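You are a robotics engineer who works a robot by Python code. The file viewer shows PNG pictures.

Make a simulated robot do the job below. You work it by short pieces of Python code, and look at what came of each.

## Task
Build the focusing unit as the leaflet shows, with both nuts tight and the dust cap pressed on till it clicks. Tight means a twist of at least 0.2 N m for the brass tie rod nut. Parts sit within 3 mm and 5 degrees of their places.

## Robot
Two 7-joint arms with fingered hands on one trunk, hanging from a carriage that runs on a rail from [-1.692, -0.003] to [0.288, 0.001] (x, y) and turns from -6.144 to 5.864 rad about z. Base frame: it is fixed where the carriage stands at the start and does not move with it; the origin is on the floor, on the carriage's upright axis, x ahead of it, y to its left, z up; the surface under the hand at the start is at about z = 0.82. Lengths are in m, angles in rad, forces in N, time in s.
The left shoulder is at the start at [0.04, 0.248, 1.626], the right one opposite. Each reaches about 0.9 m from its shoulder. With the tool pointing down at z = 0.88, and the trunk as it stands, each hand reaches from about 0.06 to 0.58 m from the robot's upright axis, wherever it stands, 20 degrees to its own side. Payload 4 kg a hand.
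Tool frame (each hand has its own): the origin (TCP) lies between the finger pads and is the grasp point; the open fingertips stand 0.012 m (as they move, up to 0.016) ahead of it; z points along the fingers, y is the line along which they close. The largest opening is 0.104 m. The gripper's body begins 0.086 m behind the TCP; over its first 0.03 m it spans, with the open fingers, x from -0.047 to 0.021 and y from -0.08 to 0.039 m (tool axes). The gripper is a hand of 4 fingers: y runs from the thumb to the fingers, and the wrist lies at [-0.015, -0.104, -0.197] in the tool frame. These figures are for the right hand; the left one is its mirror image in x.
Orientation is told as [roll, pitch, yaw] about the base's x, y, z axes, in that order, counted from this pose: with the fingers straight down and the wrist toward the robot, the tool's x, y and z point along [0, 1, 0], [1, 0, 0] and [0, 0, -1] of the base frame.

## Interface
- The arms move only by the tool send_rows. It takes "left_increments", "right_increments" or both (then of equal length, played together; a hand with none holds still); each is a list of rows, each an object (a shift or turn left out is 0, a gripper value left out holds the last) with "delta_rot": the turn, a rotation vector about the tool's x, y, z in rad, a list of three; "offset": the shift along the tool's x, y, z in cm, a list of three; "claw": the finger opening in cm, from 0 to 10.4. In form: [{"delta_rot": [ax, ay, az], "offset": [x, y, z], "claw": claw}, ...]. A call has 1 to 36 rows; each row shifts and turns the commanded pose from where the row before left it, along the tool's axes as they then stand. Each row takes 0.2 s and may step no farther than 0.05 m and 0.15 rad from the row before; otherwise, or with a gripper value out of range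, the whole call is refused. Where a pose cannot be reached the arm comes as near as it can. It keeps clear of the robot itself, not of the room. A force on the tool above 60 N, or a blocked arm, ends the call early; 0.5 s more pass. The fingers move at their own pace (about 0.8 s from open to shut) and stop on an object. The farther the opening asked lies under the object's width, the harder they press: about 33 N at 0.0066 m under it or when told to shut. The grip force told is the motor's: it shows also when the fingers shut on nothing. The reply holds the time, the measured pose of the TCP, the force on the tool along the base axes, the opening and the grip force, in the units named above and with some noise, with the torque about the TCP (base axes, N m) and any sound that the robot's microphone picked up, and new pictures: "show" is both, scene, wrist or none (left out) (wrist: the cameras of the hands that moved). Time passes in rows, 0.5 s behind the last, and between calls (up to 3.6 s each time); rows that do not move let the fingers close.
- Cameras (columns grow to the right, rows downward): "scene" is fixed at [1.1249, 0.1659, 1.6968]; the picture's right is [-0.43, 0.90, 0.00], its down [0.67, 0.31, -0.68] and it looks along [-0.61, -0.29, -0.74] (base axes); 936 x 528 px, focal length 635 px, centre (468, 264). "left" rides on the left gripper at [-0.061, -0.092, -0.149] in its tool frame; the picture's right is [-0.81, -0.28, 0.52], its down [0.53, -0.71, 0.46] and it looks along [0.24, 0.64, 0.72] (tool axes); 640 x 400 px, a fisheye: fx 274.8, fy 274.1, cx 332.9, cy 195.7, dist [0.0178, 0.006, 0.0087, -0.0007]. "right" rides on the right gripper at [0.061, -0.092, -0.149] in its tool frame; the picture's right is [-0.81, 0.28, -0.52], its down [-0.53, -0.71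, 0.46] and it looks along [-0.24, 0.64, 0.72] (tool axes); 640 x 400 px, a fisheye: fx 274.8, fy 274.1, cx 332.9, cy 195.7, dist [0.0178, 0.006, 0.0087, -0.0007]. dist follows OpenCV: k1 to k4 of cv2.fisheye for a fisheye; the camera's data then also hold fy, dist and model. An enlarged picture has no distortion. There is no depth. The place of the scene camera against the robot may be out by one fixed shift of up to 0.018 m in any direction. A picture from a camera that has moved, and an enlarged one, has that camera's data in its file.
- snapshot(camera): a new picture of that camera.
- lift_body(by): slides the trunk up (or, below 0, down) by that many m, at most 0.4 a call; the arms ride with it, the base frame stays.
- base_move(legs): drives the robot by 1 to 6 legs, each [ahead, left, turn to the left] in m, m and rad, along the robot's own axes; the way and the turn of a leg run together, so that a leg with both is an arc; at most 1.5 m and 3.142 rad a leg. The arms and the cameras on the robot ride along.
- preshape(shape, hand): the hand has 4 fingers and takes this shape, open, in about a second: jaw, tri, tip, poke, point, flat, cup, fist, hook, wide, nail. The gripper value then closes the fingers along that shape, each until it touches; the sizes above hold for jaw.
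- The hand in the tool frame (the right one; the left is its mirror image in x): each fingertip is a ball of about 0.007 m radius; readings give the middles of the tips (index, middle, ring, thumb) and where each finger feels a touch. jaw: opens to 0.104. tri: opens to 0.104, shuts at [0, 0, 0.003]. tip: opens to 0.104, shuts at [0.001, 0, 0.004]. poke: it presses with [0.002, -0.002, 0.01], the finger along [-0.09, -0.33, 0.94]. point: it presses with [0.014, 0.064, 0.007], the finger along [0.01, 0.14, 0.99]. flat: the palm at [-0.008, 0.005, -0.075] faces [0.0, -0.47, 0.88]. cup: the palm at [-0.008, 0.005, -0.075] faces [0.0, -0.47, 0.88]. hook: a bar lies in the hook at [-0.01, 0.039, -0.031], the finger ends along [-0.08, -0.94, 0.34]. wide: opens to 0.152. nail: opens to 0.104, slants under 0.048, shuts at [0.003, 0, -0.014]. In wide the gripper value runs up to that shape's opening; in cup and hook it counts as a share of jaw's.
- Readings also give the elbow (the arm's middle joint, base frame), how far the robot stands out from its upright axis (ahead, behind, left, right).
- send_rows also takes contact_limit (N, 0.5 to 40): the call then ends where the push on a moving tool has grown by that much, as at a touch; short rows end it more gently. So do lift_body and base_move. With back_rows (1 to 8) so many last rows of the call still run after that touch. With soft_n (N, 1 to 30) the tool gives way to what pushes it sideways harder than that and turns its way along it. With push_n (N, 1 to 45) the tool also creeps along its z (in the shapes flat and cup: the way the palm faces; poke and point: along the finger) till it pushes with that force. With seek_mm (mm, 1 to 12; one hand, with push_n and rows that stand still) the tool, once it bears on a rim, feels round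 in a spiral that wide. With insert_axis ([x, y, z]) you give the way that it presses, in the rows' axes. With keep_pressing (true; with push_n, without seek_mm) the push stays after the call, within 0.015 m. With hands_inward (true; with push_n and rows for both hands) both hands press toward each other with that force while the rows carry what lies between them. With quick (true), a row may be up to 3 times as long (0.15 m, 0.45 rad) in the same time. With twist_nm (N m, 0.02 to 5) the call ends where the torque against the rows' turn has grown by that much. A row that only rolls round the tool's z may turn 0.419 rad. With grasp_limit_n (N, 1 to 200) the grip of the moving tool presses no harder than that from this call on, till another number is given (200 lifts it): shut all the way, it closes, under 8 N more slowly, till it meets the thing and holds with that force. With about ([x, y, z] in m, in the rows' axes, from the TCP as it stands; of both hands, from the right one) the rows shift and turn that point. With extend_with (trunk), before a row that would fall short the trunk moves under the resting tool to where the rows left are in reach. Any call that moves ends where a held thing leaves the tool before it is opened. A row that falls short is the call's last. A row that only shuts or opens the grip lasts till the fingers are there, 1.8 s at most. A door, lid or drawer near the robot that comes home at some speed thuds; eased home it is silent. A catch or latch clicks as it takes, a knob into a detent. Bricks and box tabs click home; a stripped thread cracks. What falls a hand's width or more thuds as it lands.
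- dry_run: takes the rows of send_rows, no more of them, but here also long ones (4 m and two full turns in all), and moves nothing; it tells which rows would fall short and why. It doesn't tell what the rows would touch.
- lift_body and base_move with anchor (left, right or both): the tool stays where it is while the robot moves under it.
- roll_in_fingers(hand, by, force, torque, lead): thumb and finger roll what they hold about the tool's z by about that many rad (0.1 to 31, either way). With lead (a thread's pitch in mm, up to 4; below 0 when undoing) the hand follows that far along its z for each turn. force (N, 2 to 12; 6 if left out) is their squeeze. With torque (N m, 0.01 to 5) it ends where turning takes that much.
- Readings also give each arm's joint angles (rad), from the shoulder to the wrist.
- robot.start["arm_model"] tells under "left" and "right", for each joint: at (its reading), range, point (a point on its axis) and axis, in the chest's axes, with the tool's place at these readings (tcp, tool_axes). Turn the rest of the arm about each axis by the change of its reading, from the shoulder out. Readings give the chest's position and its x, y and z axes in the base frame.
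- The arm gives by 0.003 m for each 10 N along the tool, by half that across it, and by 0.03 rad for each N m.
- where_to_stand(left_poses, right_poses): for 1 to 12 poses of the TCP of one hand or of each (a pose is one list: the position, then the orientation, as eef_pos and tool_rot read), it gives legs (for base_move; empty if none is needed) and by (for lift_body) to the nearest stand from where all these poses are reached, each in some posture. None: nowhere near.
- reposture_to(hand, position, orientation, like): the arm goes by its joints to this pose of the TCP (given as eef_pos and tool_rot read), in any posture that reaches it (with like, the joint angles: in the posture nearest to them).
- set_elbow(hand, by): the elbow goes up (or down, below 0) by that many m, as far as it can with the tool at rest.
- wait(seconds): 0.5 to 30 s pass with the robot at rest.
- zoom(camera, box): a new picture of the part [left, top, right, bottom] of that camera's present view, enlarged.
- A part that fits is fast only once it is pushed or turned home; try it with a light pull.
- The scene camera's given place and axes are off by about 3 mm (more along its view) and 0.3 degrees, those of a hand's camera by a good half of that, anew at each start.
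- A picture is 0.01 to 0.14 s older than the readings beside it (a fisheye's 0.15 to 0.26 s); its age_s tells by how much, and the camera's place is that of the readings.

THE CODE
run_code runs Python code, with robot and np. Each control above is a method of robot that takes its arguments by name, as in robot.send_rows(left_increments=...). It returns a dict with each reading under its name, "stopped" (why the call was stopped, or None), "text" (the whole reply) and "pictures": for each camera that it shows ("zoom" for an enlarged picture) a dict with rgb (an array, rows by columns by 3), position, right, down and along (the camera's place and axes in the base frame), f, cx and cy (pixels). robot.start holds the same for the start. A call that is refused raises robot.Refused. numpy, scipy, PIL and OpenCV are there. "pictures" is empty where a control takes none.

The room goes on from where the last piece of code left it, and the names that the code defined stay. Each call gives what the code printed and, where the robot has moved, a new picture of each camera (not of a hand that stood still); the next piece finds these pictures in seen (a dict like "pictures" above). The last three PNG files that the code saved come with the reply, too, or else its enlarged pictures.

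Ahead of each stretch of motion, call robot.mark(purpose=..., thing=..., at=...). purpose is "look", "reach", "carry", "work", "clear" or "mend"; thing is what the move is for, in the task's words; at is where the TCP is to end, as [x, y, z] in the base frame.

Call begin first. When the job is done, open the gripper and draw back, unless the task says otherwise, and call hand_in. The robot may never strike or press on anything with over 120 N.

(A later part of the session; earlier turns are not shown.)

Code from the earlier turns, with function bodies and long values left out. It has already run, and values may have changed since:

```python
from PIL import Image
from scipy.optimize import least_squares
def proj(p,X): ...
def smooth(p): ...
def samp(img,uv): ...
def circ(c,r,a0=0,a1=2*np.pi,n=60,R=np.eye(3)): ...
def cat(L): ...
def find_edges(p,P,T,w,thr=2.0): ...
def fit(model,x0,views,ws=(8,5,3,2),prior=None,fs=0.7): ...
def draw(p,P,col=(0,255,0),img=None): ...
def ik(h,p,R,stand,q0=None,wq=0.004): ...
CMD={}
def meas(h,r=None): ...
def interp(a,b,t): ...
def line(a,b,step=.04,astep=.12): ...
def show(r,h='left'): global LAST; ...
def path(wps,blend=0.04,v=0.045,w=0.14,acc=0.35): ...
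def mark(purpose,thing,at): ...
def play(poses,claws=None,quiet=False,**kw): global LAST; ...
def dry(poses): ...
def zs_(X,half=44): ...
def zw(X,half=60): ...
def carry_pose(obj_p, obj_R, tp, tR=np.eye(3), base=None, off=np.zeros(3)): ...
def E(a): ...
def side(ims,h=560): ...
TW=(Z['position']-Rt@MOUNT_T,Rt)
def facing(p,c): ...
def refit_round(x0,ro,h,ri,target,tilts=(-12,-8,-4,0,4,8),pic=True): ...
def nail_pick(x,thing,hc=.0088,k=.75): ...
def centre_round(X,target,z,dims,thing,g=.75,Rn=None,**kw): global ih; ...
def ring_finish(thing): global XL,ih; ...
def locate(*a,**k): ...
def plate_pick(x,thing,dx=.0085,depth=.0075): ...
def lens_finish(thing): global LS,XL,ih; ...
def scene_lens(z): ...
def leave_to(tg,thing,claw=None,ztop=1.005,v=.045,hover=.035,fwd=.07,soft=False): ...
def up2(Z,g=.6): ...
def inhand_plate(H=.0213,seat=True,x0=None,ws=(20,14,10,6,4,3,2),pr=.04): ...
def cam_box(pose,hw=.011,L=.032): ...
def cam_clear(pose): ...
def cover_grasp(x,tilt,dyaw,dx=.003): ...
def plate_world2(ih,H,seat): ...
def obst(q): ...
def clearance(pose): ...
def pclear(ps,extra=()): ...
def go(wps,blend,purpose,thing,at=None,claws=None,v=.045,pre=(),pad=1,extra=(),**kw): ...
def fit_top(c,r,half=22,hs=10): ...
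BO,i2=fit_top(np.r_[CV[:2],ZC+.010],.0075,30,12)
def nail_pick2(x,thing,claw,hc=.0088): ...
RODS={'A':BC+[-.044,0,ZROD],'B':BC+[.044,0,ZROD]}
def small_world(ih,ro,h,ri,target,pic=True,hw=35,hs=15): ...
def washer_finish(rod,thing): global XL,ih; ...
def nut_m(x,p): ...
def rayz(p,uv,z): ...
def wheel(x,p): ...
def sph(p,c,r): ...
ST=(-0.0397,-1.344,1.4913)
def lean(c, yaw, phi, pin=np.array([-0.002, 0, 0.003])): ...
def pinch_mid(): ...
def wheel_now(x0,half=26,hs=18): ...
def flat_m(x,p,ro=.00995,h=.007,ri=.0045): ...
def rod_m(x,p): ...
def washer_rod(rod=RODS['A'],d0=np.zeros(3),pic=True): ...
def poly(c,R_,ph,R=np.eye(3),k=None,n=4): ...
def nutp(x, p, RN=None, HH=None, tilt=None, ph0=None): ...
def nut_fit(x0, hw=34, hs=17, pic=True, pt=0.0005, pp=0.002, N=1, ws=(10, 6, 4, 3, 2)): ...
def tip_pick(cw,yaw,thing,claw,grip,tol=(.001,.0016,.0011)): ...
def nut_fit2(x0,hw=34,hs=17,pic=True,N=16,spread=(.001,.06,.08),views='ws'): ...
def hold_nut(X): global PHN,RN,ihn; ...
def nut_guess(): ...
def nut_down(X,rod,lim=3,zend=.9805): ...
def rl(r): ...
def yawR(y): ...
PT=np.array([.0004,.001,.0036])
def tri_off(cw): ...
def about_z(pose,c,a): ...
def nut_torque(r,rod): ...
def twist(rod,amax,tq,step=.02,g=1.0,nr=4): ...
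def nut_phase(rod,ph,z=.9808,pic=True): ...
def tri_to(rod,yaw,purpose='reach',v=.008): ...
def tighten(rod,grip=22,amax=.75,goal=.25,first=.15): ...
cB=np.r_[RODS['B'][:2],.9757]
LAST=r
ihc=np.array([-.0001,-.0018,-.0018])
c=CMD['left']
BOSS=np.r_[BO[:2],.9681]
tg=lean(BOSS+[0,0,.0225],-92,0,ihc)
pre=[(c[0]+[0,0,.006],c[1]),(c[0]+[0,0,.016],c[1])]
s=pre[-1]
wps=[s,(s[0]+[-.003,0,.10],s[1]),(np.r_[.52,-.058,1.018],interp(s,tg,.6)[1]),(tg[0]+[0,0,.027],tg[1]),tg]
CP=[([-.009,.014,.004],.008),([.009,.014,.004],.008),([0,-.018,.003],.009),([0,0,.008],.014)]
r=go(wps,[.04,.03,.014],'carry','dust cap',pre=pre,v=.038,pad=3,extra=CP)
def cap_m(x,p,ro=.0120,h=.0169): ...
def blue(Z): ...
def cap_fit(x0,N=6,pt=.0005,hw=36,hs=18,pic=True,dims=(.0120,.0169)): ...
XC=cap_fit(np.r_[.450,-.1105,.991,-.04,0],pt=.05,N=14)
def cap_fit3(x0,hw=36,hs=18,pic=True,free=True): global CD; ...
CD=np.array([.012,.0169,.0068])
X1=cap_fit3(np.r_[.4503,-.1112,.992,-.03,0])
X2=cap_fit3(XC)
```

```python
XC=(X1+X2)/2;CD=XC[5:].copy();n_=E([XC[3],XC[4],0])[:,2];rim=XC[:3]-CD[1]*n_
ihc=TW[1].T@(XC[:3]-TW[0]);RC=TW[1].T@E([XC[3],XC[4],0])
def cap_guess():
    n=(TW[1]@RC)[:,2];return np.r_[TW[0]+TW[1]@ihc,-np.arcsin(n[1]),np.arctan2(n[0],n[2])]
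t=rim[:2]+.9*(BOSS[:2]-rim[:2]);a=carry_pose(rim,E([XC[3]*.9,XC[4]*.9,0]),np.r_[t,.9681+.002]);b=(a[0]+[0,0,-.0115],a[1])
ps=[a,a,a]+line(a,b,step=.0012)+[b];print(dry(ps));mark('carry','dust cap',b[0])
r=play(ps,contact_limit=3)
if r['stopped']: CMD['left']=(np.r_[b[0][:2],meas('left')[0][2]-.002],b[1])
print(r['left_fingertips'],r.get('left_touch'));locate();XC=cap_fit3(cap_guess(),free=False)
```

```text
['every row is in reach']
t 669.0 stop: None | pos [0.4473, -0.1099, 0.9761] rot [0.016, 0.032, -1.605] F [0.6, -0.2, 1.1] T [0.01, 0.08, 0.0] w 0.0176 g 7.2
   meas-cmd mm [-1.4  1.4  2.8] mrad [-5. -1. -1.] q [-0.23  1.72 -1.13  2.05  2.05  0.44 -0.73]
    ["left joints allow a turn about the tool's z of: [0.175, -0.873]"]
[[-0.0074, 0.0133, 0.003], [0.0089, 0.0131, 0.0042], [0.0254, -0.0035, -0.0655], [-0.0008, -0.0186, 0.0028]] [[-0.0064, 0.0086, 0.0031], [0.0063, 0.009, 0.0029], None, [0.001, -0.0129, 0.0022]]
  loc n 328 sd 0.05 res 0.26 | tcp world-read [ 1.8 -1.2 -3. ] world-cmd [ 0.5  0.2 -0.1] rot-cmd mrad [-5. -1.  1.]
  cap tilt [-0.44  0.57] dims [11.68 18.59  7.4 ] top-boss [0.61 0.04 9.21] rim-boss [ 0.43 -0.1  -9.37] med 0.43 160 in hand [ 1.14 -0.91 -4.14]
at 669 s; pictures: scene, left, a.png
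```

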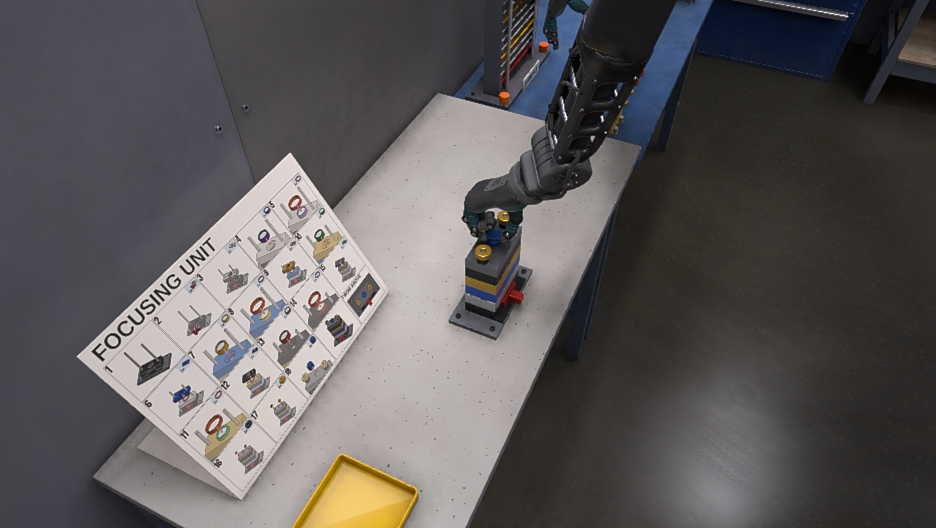

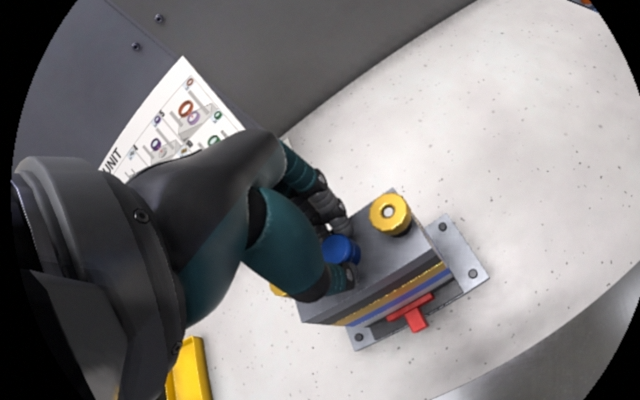

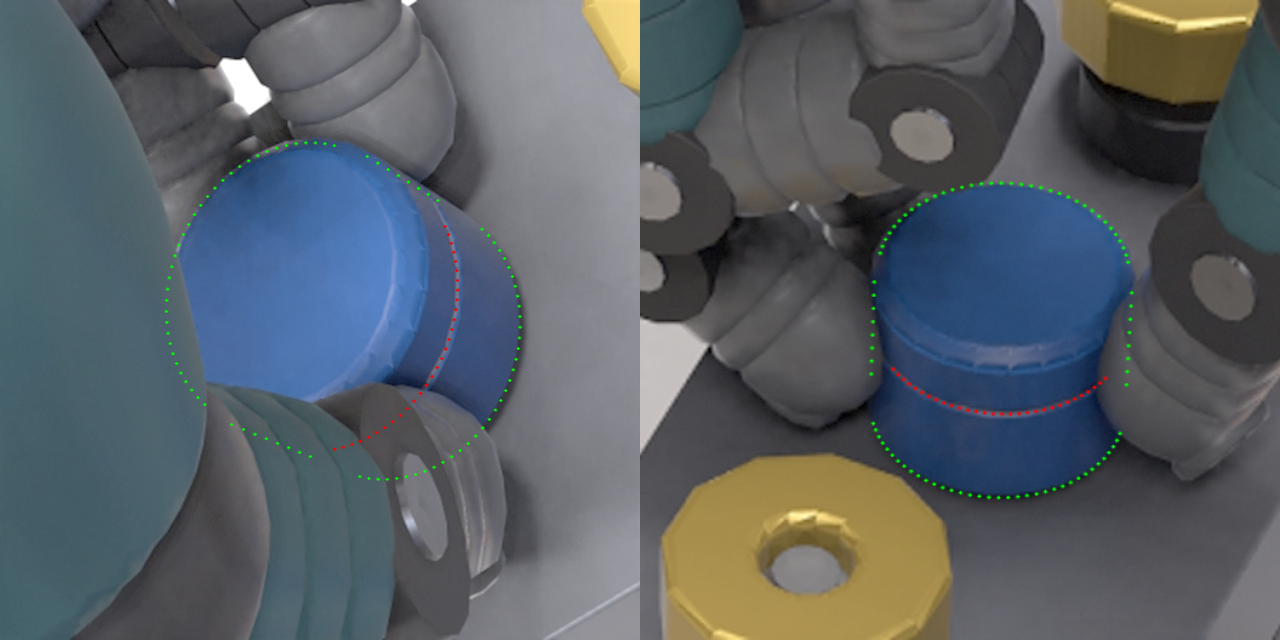

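```python
c=CMD['left'];mark('work','dust cap',c[0]-[0,0,.001])
r=play([c]*9,claws=[0]*9,grasp_limit_n=20,push_n=15);print(r['left_fingertips'],r.get('left_touch'),r.get('left_mean force'));locate();XC=cap_fit3(XC,free=False)
```

```text
t 671.3 stop: None | pos [0.4541, -0.119, 0.9706] rot [0.028, 0.017, -1.599] F [7.5, -12.0, 9.3] T [-0.31, -0.17, 0.21] w 0.0008 g 20.2
   meas-cmd mm [ 5.  -7.9 -2.5] mrad [-16. -12.   4.] q [-0.22  1.7  -1.12  2.02  2.05  0.45 -0.74]
    ["left joints allow a turn about the tool's z of: [0.175, -0.873]", 'heard: snap']
[[-0.009, 0.0032, 0.0031], [0.011, -0.0061, -0.0026], [0.0245, -0.0036, -0.0664], [-0.0005, 0.0129, -0.0075]] [[-0.0081, 0.0027, 0.0009], None, None, None] [-1.45, -3.94, 9.27]
  loc n 247 sd 0.13 res 3.16 | tcp world-read [13.9 -2.3 -6.3] world-cmd [ 18.8 -10.2  -8.8] rot-cmd mrad [-22. -25.  -0.]
  !! big offset, not synced
  cap tilt [-0.11 -0.08] dims [11.68 18.59  7.4 ] top-boss [ 0.07 -1.88  7.68] rim-boss [  0.09  -1.91 -10.9 ] med 0.56 88 in hand [-18.07  -8.6  -12.1 ]
at 684 s; pictures: scene, right, left, a.png
```

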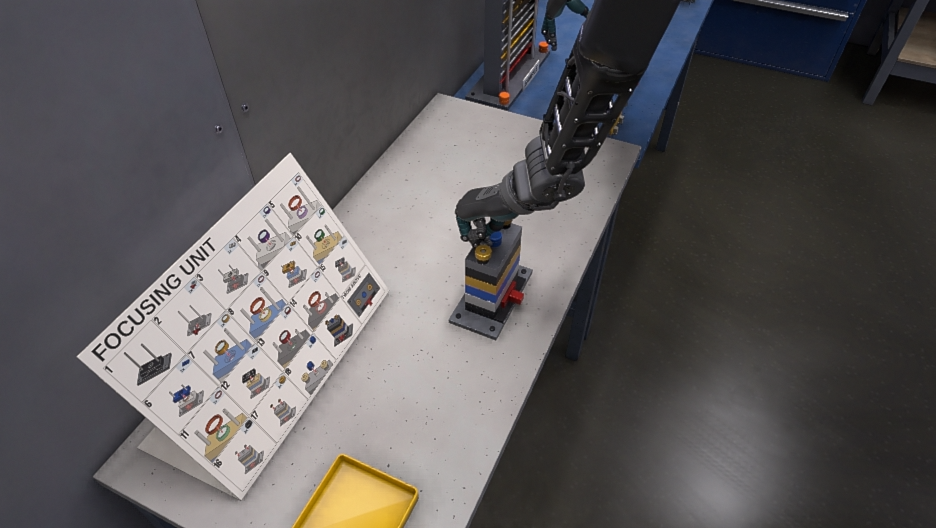

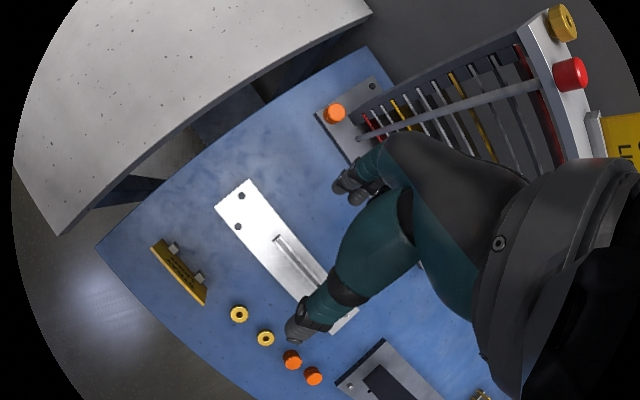

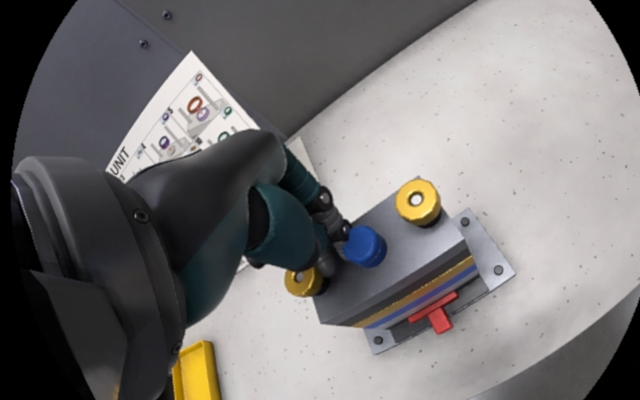

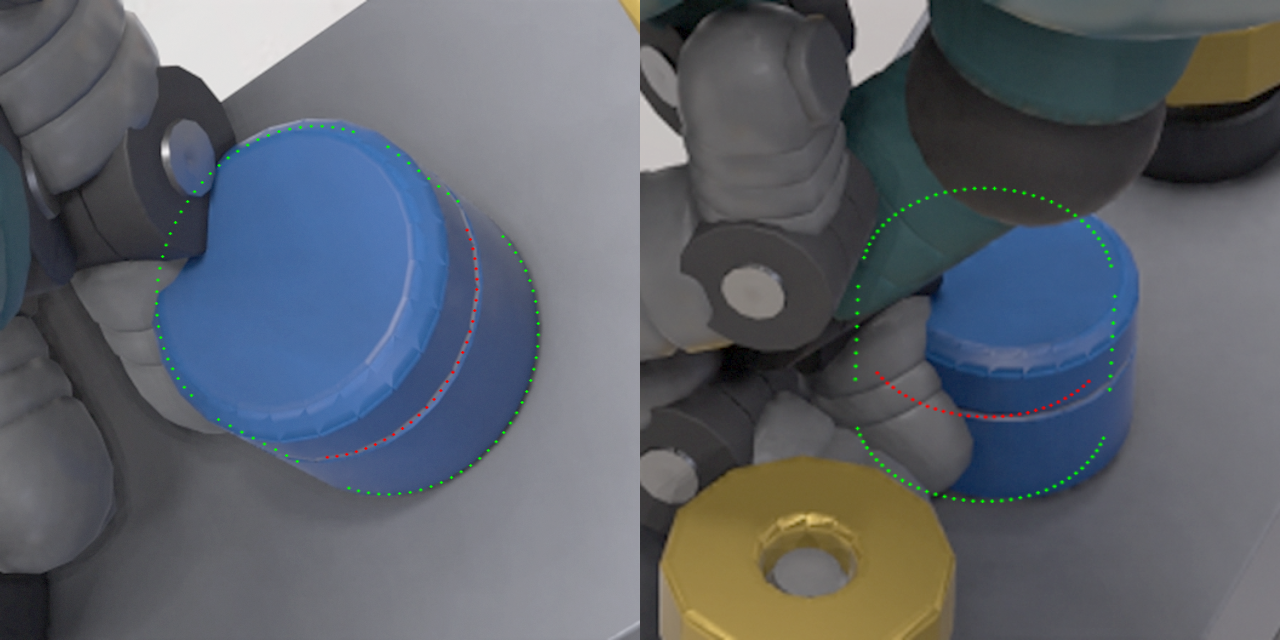

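```python
r=robot.wait(seconds=.5);show(r);print(r['text']);locate()
ft=np.array(LAST['left_fingertips']);print([((TW[0]+TW[1]@f-BOSS)*1000).round(1) for f in ft])
Zw=zw(np.r_[.465,-.115,.97],75);Zs=zs_(np.r_[.465,-.115,.975],34);side([up2(Zw),up2(Zs)],700)
```

```text
t 689.1 stop: None | pos [0.4663, -0.1206, 0.9668] rot [0.048, 0.003, -1.605] F [29.5, -12.6, -8.6] T [-0.84, -0.49, -0.07] w 0.0 g 19.8
time_s: 689.1
left_eef_pos: [0.4663, -0.1206, 0.9668]
left_tool_rot: [0.048, 0.003, -1.605]
left_force: [29.5, -12.6, -8.6]
left_mean force: [26.92, -11.4, -5.69]
left_torque: [-0.84, -0.49, -0.07]
left_width: 0.0
left_gripper_force: 19.8
left_shape: tri
left_fingertips: [[-0.0081, -0.0063, 0.0011], [0.01, -0.0092, -0.0016], [0.0245, -0.0036, -0.0664], [0.0002, 0.0178, -0.0086]]
left_touch: [[-0.0098, -0.0041, 0.0059], -, -, -]
left_joint angles: [-0.222, 1.688, -1.121, 1.988, 2.009, 0.454, -0.712]
left_elbow: [0.5321, 0.0765, 1.4975]
right_eef_pos: [-0.2662, -0.2076, 0.9571]
right_tool_rot: [-0.108, 0.542, -1.293]
right_force: [0.5, -0.3, -0.5]
right_mean force: [-0.19, 0.06, -0.16]
right_torque: [-0.02, 0.01, -0.03]
right_width: 0.104
right_gripper_force: 0.1
right_shape: jaw
right_fingertips: [[0.0062, 0.0571, 0.0028], [-0.0115, 0.0587, 0.0048], [-0.0282, 0.0584, 0.0002], [0.0002, -0.059, 0.0024]]
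right_joint angles: [-0.85, 0.143, -0.002, 2.295, -0.002, -1.342, 0.003]
right_elbow: [-0.3657, 0.1095, 1.2572]
trunk travel left (down, up): [-0.615, 0.148]
robot x, y, heading: [-0.0432, -0.0002, -1.344]
stands out: [0.275, 0.248, 0.64, 0.347]
chest position: [-0.0352, -0.0008, 1.4937]
chest axes: [[0.2236, -0.9747, 0.0024], [0.9747, 0.2236, 0.0031], [-0.0035, 0.0016, 1.0]]
  loc n 234 sd 0.06 res 0.17 | tcp world-read [ 1.7 -0.2 -1.1] world-cmd [18.8 -9.7 -7.4] rot-cmd mrad [-31. -30.  -0.]
  !! big offset, not synced
[array([10.5, -3.8, -3.9]), array([28.5, -1.5, -0.3]), array([39.8, -7.6, 65.1]), array([ 17.6, -28.2,   6.1])]
at 701 s; pictures: scene, a.png
```

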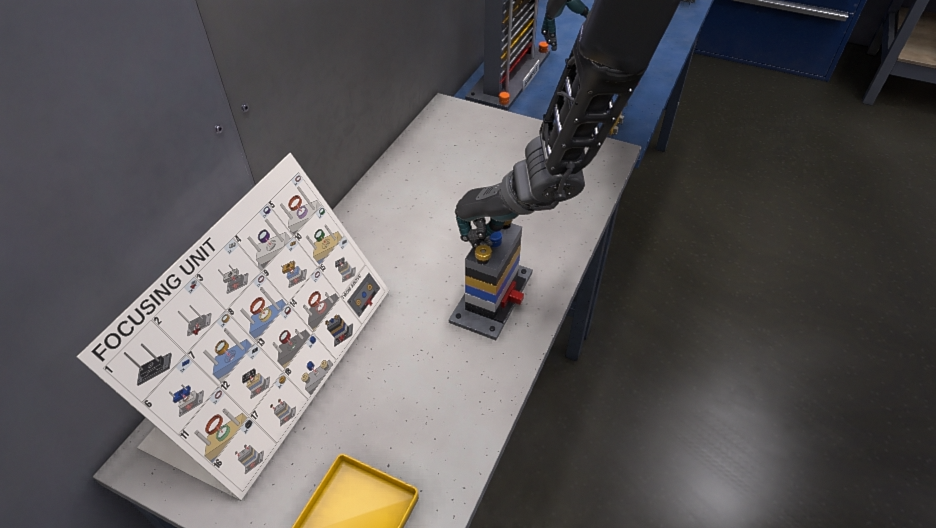

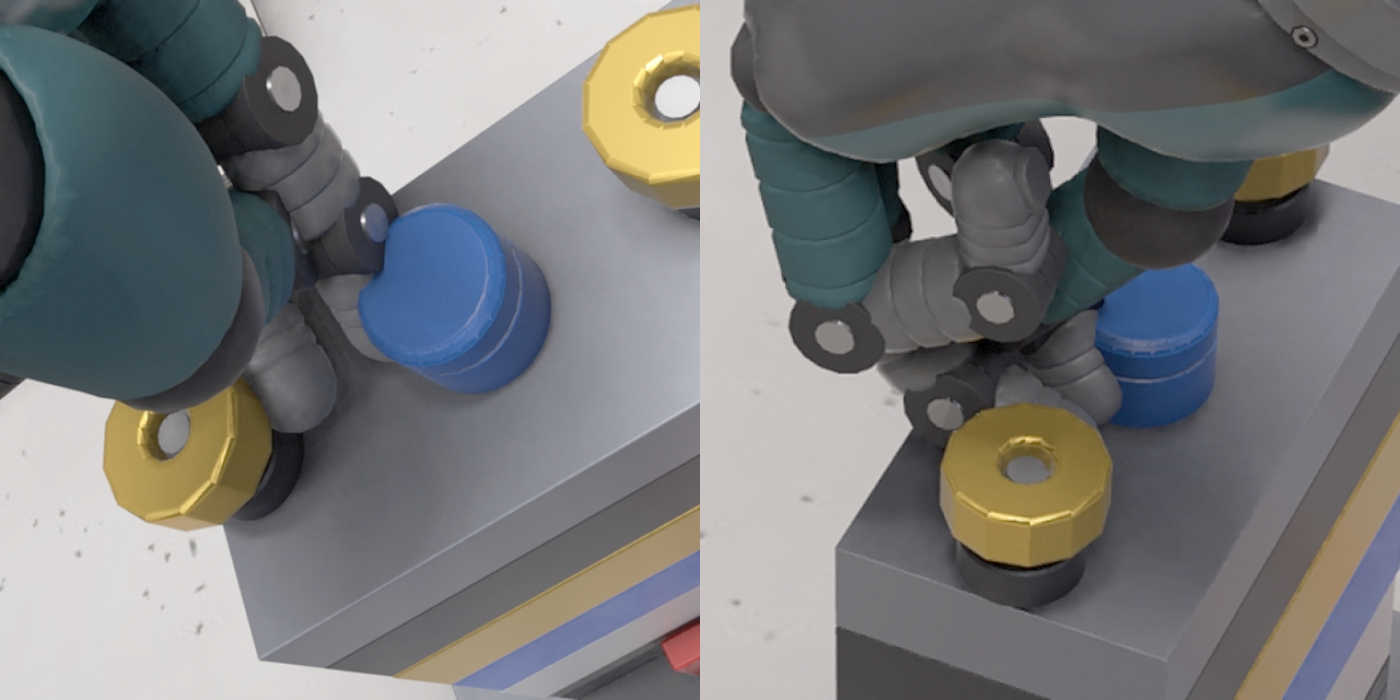

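```python
U_,_,V_=np.linalg.svd(TW[1]);CMD['left']=(TW[0].copy(),U_@V_);c=CMD['left']
offs=[(0,-.003,.001),(0,-.008,.002),(0,-.014,.003),(0,-.020,.005),(0,-.026,.009),(0,-.030,.018),(0,-.031,.030),(0,-.031,.038),(0,-.031,.038)]
ps=[(c[0]+np.array(o),c[1]) for o in offs]
mark('mend','dust cap',ps[-1][0]);r=play(ps,claws=[0]*7+[3.6,3.6],grasp_limit_n=3);print(r['left_fingertips'],r.get('left_touch'));locate()
Zw=zw(np.r_[.45,-.11,.97],90);Zs=zs_(np.r_[.45,-.11,.965],42);side([up2(Zw),up2(Zs)],700)
```

```text
t 702.9 stop: stopped in row 2 (left hand): the held thing left the tool; the commanded pose is now the measured one | pos [0.4662, -0.1254, 0.9703] rot [0.051, -0.011, -1.603] F [5.8, -9.7, 8.4] T [-0.36, 0.13, 0.07] w 0.0 g 13.8
   meas-cmd mm [ -1.8  26.4 -33.4] mrad [-13.  -4.  -0.] q [-0.22  1.69 -1.12  1.99  2.    0.46 -0.7 ]
    ["left joints allow a turn about the tool's z of: [0.175, -0.873]", 'stopped in row 2 (left hand): the held thing left the tool; the commanded pose is now the measured one']
[[-0.0097, -0.0038, 0.0024], [0.0101, -0.0064, -0.0011], [0.0245, -0.0036, -0.0664], [0.0001, 0.0107, -0.0039]] [[-0.0057, 0.0017, 0.0003], None, None, None]
  loc n 253 sd 0.09 res 0.52 | tcp world-read [ 3.9  5.5 -0.4] world-cmd [  2.1  31.9 -33.7] rot-cmd mrad [-6. -9.  1.]
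  !! big offset, not synced
at 715 s; pictures: scene, left, a.png
```

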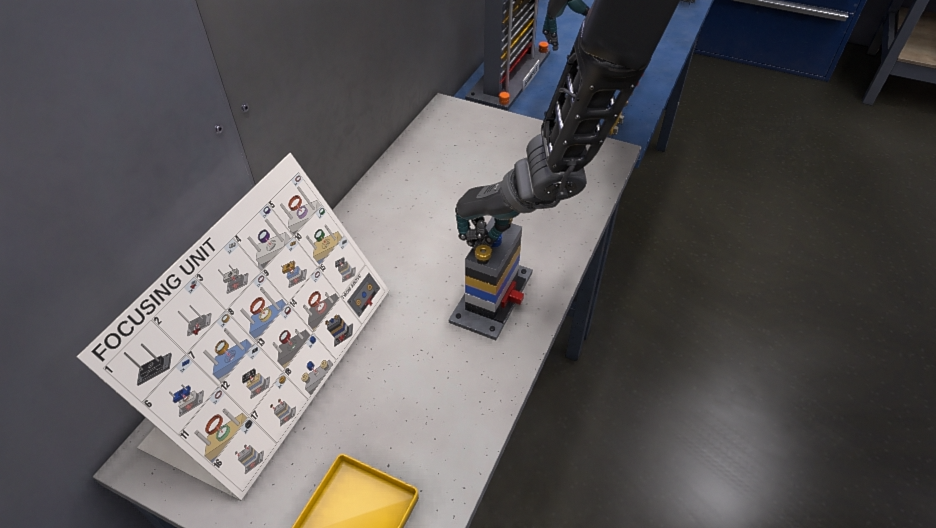

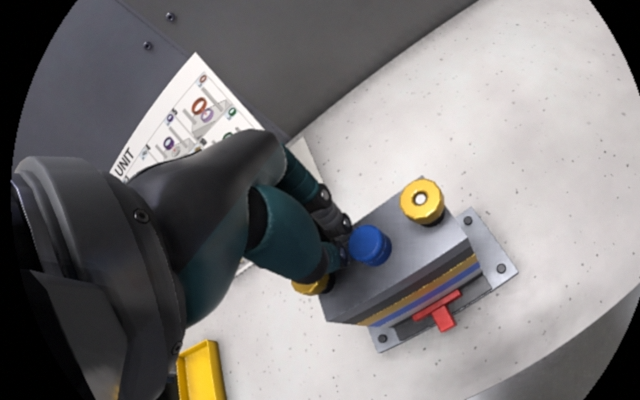

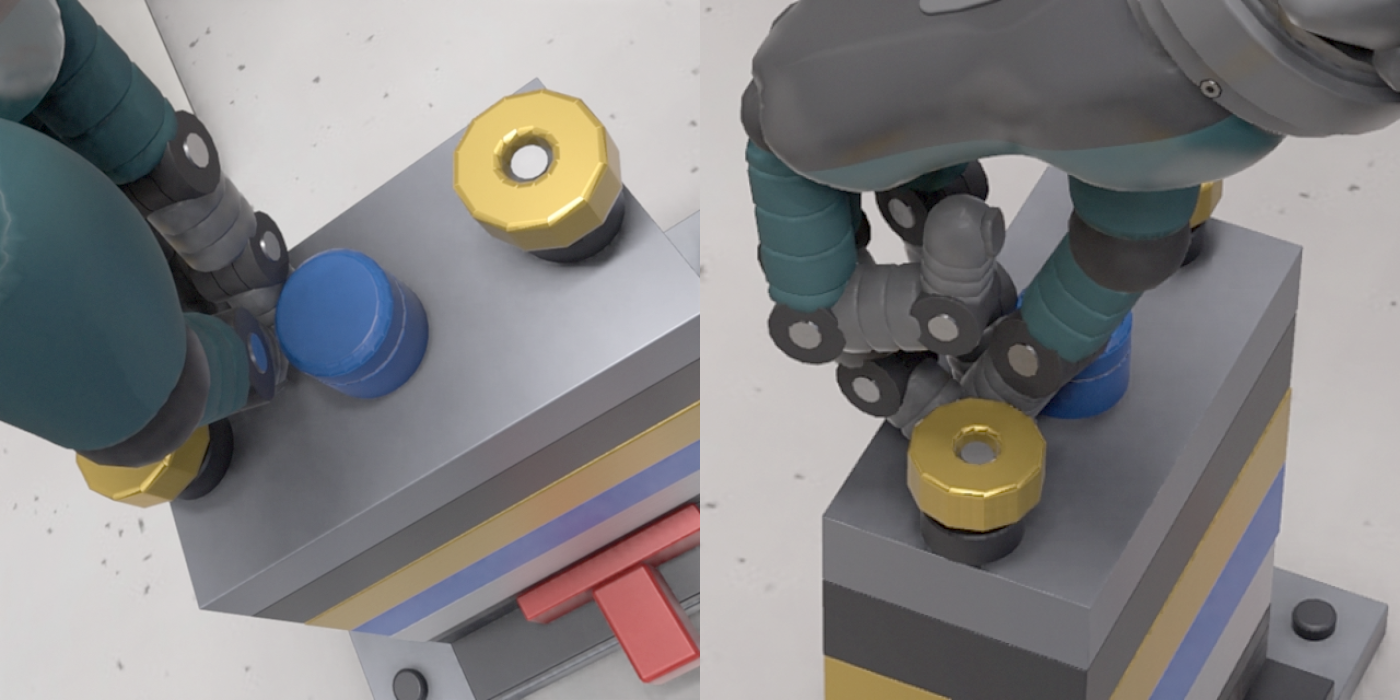

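```python
U_,_,V_=np.linalg.svd(TW[1]);CMD['left']=(TW[0].copy(),U_@V_);c=CMD['left'];print((TW[0]-BOSS)*1000)
Ru=yawR(-92)
offs=[(0,-.003,.0015),(0,-.008,.005),(-.001,-.013,.012),(-.003,-.015,.022),(-.006,-.013,.032),(-.012,-.004,.036)]
ps=[(c[0]+np.array(o),interp(c,(c[0],Ru),max(0,(i-1)/4))[1]) for i,o in enumerate(offs)];ps+=[ps[-1]]*2
mark('mend','dust cap',ps[-1][0]);r=play(ps,claws=[None]*4+[3.6]*4);print(r['left_fingertips'],r.get('left_touch'));locate()
if not r['stopped']:
    XC=cap_fit3(np.r_[BOSS+[0.0004,0,.0085],0,0],free=False)
```

```text
[20.4569 -9.4994  1.848 ]
t 718.3 stop: None | pos [0.4489, -0.1225, 1.0011] rot [-0.015, 0.009, -1.604] F [0.0, 0.8, -0.3] T [0.02, 0.03, -0.03] w 0.035 g 0.0
   meas-cmd mm [-9.2  1.4 -4.8] mrad [10. 15.  2.] q [-0.19  1.8  -1.13  2.09  1.97  0.43 -0.6 ]
    ["left joints allow a turn about the tool's z of: [0.175, -0.698]"]
[[-0.0094, 0.0251, 0.0041], [0.0085, 0.025, 0.0044], [0.0253, -0.0071, -0.0552], [-0.0004, -0.0261, 0.0023]] None
  loc n 344 sd 0.06 res 0.28 | tcp world-read [ 2.1 -1.1 -0.9] world-cmd [-7.1  0.3 -5.7] rot-cmd mrad [ 7. 13.  3.]
  cap tilt [-0.31  0.39] dims [11.68 18.59  7.4 ] top-boss [-0.11 -0.    8.1 ] rim-boss [ -0.23  -0.1  -10.48] med 0.47 171 in hand [ -1.54 -12.98  24.11]
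at 718 s; pictures: scene, left, a.png
```

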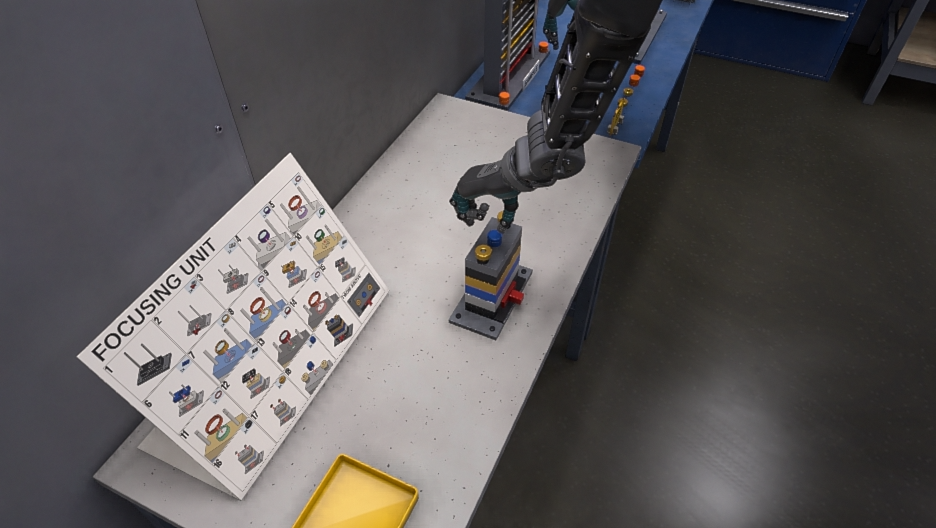

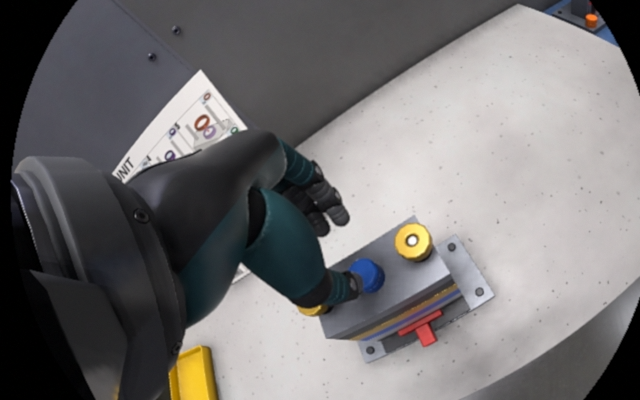

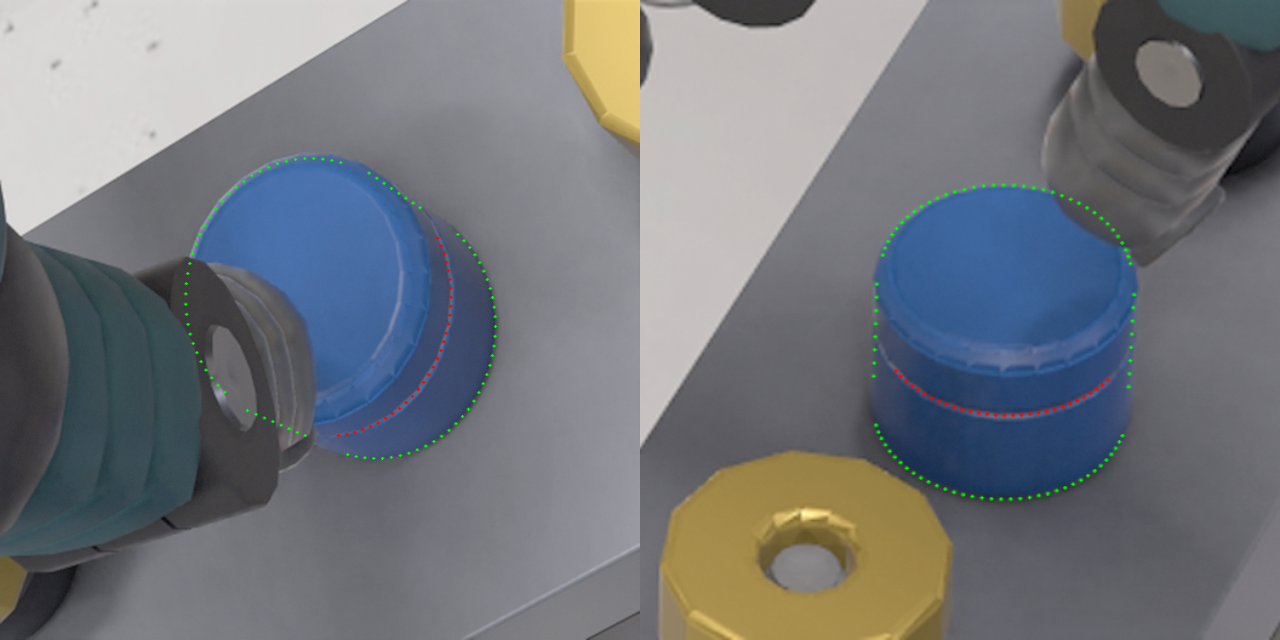

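```python
pB=nut_phase(RODS['B'],np.radians(-1.1));Image.open('a.png').save('b.png')
pA=nut_phase(RODS['A'],np.radians(-59.3))
```

```text
nut z, phase [(np.float64(0.98084), np.float64(-14.3), 47), (np.float64(0.98085), np.float64(14.6), 45), (np.float64(0.98084), np.float64(-14.4), 44), (np.float64(0.98085), np.float64(-14.7), 44)]
  nut z, phase [(np.float64(0.98091), np.float64(-58.4), 49), (np.float64(0.98094), np.float64(-59.8), 44), (np.float64(0.98095), np.float64(-59.2), 43), (np.float64(0.98095), np.float64(-59.0), 39)]
at 718 s; pictures: b.png, a.png
```

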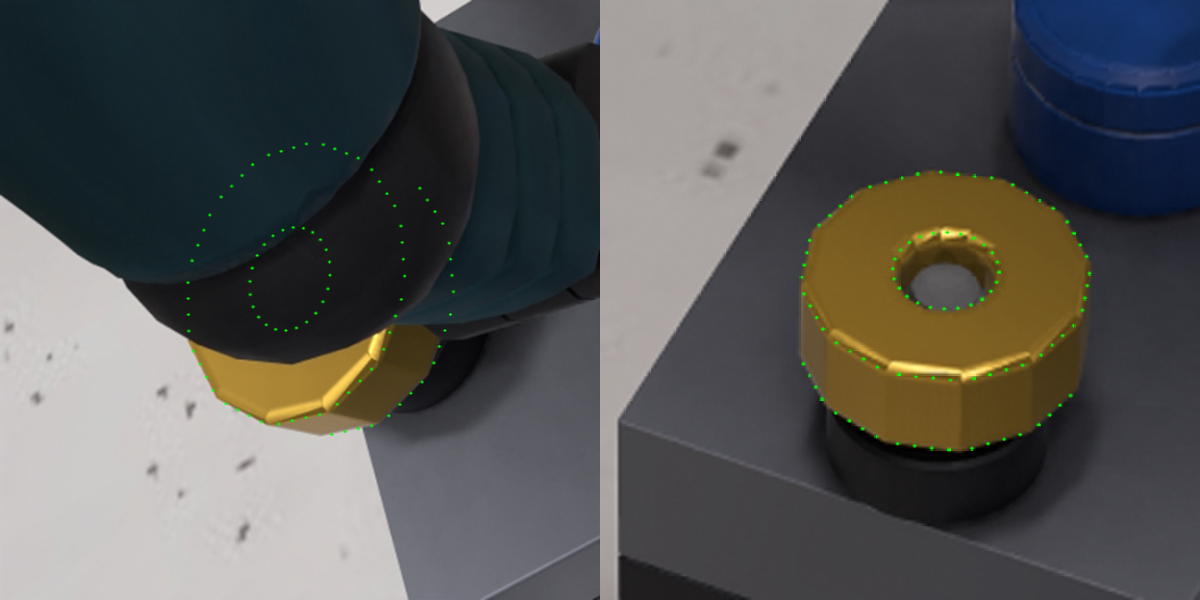

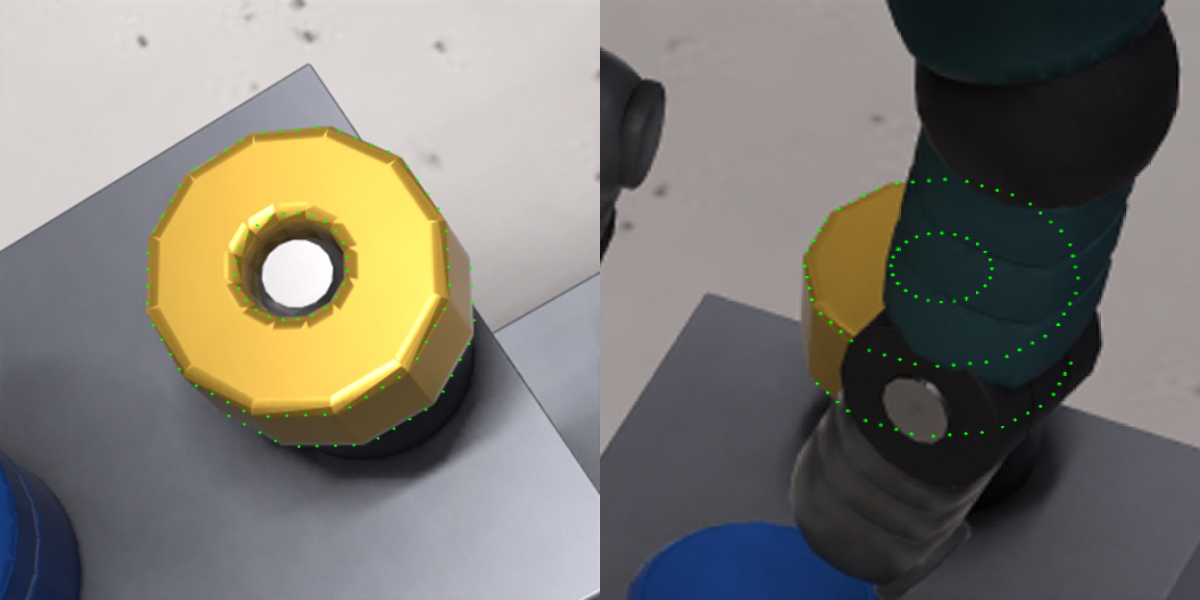

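```python
PCc=np.array([.0002,-.0005,.0036]);cw=np.r_[BOSS[:2],.9703];G=lean(cw,-92,0,PCc);c=CMD['left'];a=(G[0]+[0,0,.016],G[1])
ps=path([c,a],v=.012)+[a];print(dry(ps+[G]));mark('reach','dust cap',G[0]);play(ps);locate()
e=cw+[0,0,.016]-(TW[0]+TW[1]@PCc);print(e*1000)
if np.abs(e[:2]).max()<.004:
    c=CMD['left'];ps=path([c,G],v=.008)+[G,G];play(ps);locate();e=cw-(TW[0]+TW[1]@PCc);print(e*1000)
    if np.abs(e).max()<.0018:
        mark('work','dust cap',G[0]+[0,0,.002]);c=CMD['left']
        r=play([c],claws=[0],grasp_limit_n=5);print(r['left_fingertips'],r.get('left_touch'))
        r=play([(c[0]+[0,0,.0005*(i+1)],c[1]) for i in range(6)],contact_limit=2.5);print(r['left_fingertips'],r.get('left_touch'))
        Zs=zs_(BOSS,18)
        r2=robot.send_rows(left_increments=[{'claw':3.6}]);show(r2);print([l for l in r2['text'].split('\n') if 'heard' in l])
        locate();XC=cap_fit3(np.r_[BOSS+[0,0,.0081],0,0],free=False,pic=False)
        side([draw(Zs,cap_m(np.r_[BOSS+[0,0,.0078],0,0],Zs,.01175,.0183)[0],img=up2(Zs))],640)
```

```text
['every row is in reach']
t 719.4 stop: None | pos [0.4486, -0.1096, 0.992] rot [-0.002, 0.006, -1.609] F [0.2, -0.7, 1.0] T [0.03, 0.01, -0.03] w 0.0351 g 0.0
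   meas-cmd mm [-0.8  1.3  2.1] mrad [ 6.  2. -3.] q [-0.21  1.78 -1.16  2.07  1.93  0.46 -0.6 ]
    ["left joints allow a turn about the tool's z of: [1.92, -0.873]"]
  loc n 339 sd 0.05 res 0.24 | tcp world-read [ 1.5 -2.9 -1.1] world-cmd [ 0.6 -1.6  1. ] rot-cmd mrad [ 5.  2. -3.]
[-0.6241  1.5785 -1.0262]
t 720.9 stop: None | pos [0.4483, -0.1091, 0.9749] rot [0.002, 0.0, -1.61] F [-0.1, -0.3, 0.1] T [-0.01, -0.01, 0.0] w 0.0351 g 0.0
   meas-cmd mm [-1.1  1.8  1. ] mrad [-0. -2. -4.] q [-0.22  1.72 -1.16  2.02  1.92  0.47 -0.61]
    ["left joints allow a turn about the tool's z of: [0.349, -0.873]"]
  loc n 328 sd 0.05 res 0.17 | tcp world-read [ 1.3  0.3 -2.6] world-cmd [ 0.1  2.1 -1.6] rot-cmd mrad [-3. -1. -2.]
[-0.137  -2.0677  1.568 ]
at 721 s; pictures: scene, left, a.png
```

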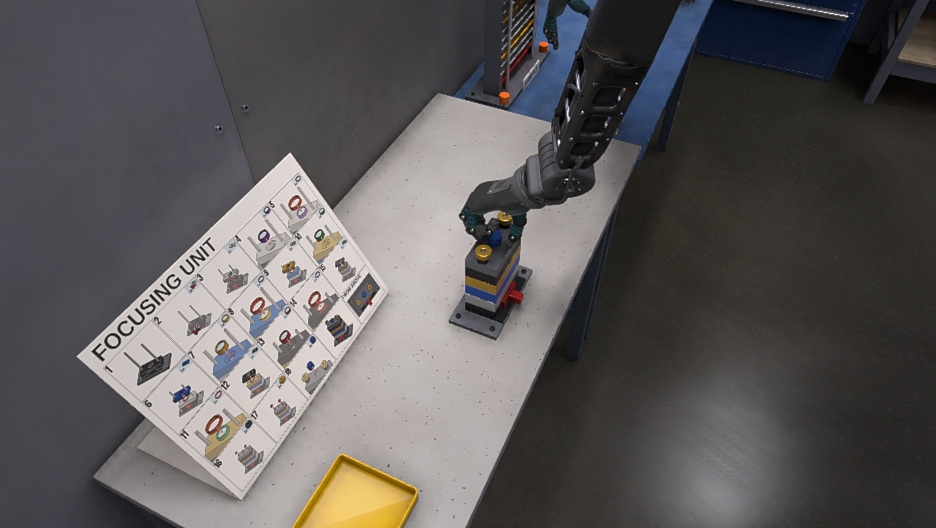

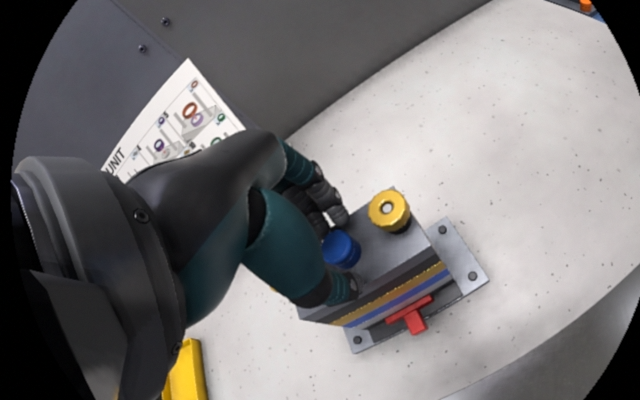

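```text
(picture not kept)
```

```python
c=CMD['left'];mark('work','dust cap',c[0]+[0,0,.002])
r=play([c],claws=[0],grasp_limit_n=5);print(r['left_fingertips'],r.get('left_touch'))
r=play([(c[0]+[0,0,.0006*(i+1)],c[1]) for i in range(6)],contact_limit=2.5);print(r['left_fingertips'],r.get('left_touch'),r.get('left_mean force'))
Zs=zs_(BOSS,18)
mark('clear','dust cap',c[0]);r2=robot.send_rows(left_increments=[{'claw':3.6}]);show(r2);print([l for l in r2['text'].split('\n') if 'heard' in l])
locate();XC=cap_fit3(np.r_[BOSS+[0,0,.0081],0,0],free=False,pic=False)
side([draw(Zs,cap_m(np.r_[BOSS+[0,0,.0078],0,0],Zs,.01175,.0183)[0],img=up2(Zs))],640)
```

```text
t 722.4 stop: None | pos [0.4481, -0.1095, 0.9748] rot [0.002, -0.002, -1.61] F [-0.7, -2.5, -0.3] T [-0.02, 0.02, -0.03] w 0.0174 g 3.8
   meas-cmd mm [-1.5 -0.7  2.5] mrad [ 0. -1. -2.] q [-0.22  1.72 -1.16  2.02  1.92  0.48 -0.61]
    ["left joints allow a turn about the tool's z of: [0.349, -0.873]"]
[[-0.0089, 0.0147, 0.0045], [0.009, 0.0158, 0.0024], [0.0259, -0.0075, -0.0596], [-0.001, -0.0186, 0.0035]] [[-0.0062, 0.0107, 0.0042], [0.0064, 0.0117, 0.0027], None, [0.0007, -0.0114, 0.0029]]
t 723.9 stop: stopped in row 5 (left hand): the force on the tool changed by as much as was asked; the commanded pose now lies on the row's line, as far along as the tool got | pos [0.4481, -0.1087, 0.9746] rot [0.002, 0.0, -1.61] F [0.0, -0.6, 1.1] T [0.0, 0.01, 0.03] w 0.0162 g 5.2
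   meas-cmd mm [-1.5  0.1 -1.3] mrad [ 2. -1. -2.] q [-0.22  1.72 -1.16  2.03  1.92  0.47 -0.62]
    ["left joints allow a turn about the tool's z of: [0.349, -0.873]", "stopped in row 5 (left hand): the force on the tool changed by as much as was asked; the commanded pose now lies on the row's line, as far along as the tool got"]
[[-0.0092, 0.0131, 0.0047], [0.0084, 0.0153, 0.0032], [0.0252, -0.0055, -0.063], [0.0002, -0.017, 0.0031]] [[-0.0067, 0.01, 0.0043], [0.0063, 0.011, 0.0028], None, [-0.0002, -0.0116, 0.0027]] None
t 725.2 stop: None | pos [0.4482, -0.1084, 0.9751] rot [0.002, 0.0, -1.61] F [-1.2, -0.3, 0.3] T [0.01, -0.04, 0.02] w 0.0352 g 0.0
[]
  loc n 330 sd 0.05 res 0.22 | tcp world-read [ 1.4 -0.6 -1.8] world-cmd [ 0.1 -0.2 -2.6] rot-cmd mrad [-0. -1. -0.]
  cap tilt [-0.52  0.52] dims [11.68 18.59  7.4 ] top-boss [-0.11  0.11  8.07] rim-boss [ -0.28  -0.06 -10.51] med 0.54 163 in hand [-0.06  1.28 -2.85]
at 725 s; pictures: scene, a.png
```

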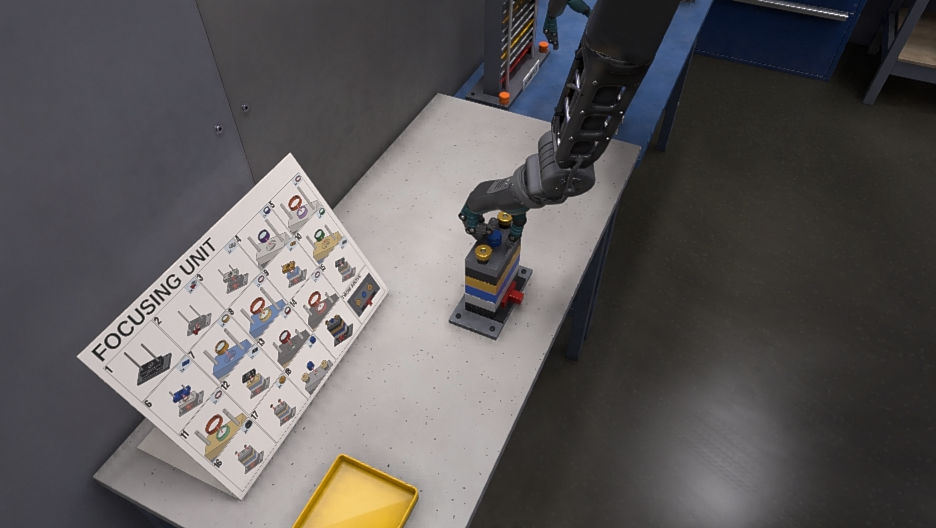

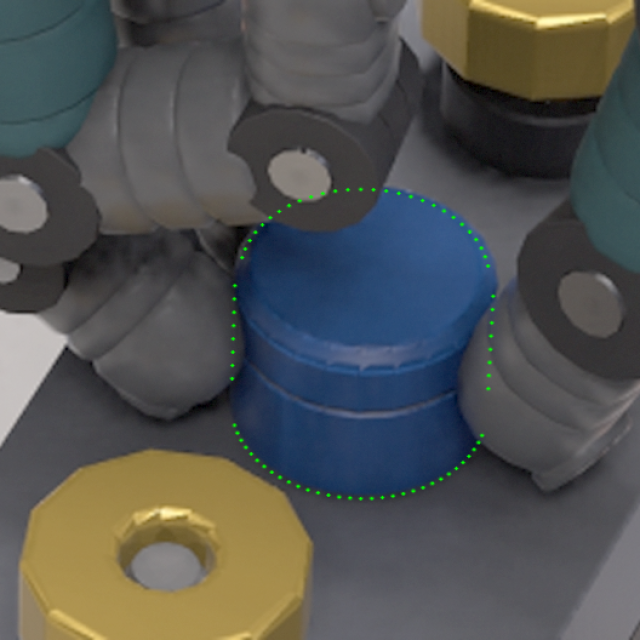

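```python
c=CMD['left'];YB=-44.5;G=lean(cB,YB,0,PT);hv=(G[0]+[0,0,.016],G[1])
pre=[(c[0]+[0,0,.005],c[1])]
wps=[pre[0],(c[0]+[0,0,.034],c[1]),(G[0]+[0,0,.027],G[1]),hv]
d=dry(pre+path(wps,blend=[.01,.008],v=.03)+[G]+[about_z(G,cB,-a) for a in (.15,.3,.45,.6,.75)]);print(d)
q,e,el,mg=ik('left',*G,ST,np.array(LAST['left_joint angles']));print(q.round(2),e,mg)
if d==['every row is in reach']:
    r=go(wps,[.01,.008],'mend','brass tie rod nut',at=G[0],pre=pre,v=.03,pad=3);locate();tri_off(cB+[0,0,.016])
    pB=nut_phase(RODS['B'],np.radians(15.5))
```

```text
['every row is in reach']
[-0.13  1.68 -1.19  2.12  2.76  0.84 -0.69] 0.00017286774049062463 0.10368373203101866
13 ['every row is in reach']
 clear [24 33 46 45 43 44 42 38 34 30 30 30 30] 201
t 727.9 stop: None | pos [0.4898, -0.1082, 0.9969] rot [0.002, 0.002, -0.782] F [0.1, -0.4, -0.3] T [-0.01, -0.03, -0.03] w 0.0352 g 0.1
   meas-cmd mm [-3.2  1.8  1.6] mrad [ 3.  0. -5.] q [-0.19  1.74 -1.13  2.17  2.76  0.85 -0.67]
    ["left joints allow a turn about the tool's z of: [2.967, 0.0]"]
  loc n 152 sd 0.08 res 0.17 | tcp world-read [ 2.4 -1.5 -1.9] world-cmd [-0.8  0.3 -0.3] rot-cmd mrad [ 2. -2. -3.]
  off tool mm [ 0.4  0.8 -0.3] [[-0.0091, 0.0246, 0.0036], [0.0082, 0.025, 0.0041], [0.0252, -0.0066, -0.0556], [0.0004, -0.0258, 0.0031]]
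  nut z, phase [(np.float64(0.98087), np.float64(15.8), 80), (np.float64(0.98086), np.float64(15.8), 80), (np.float64(0.98088), np.float64(15.4), 75), (np.float64(0.98088), np.float64(15.7), 75)]
at 728 s; pictures: scene, left, a.png
```

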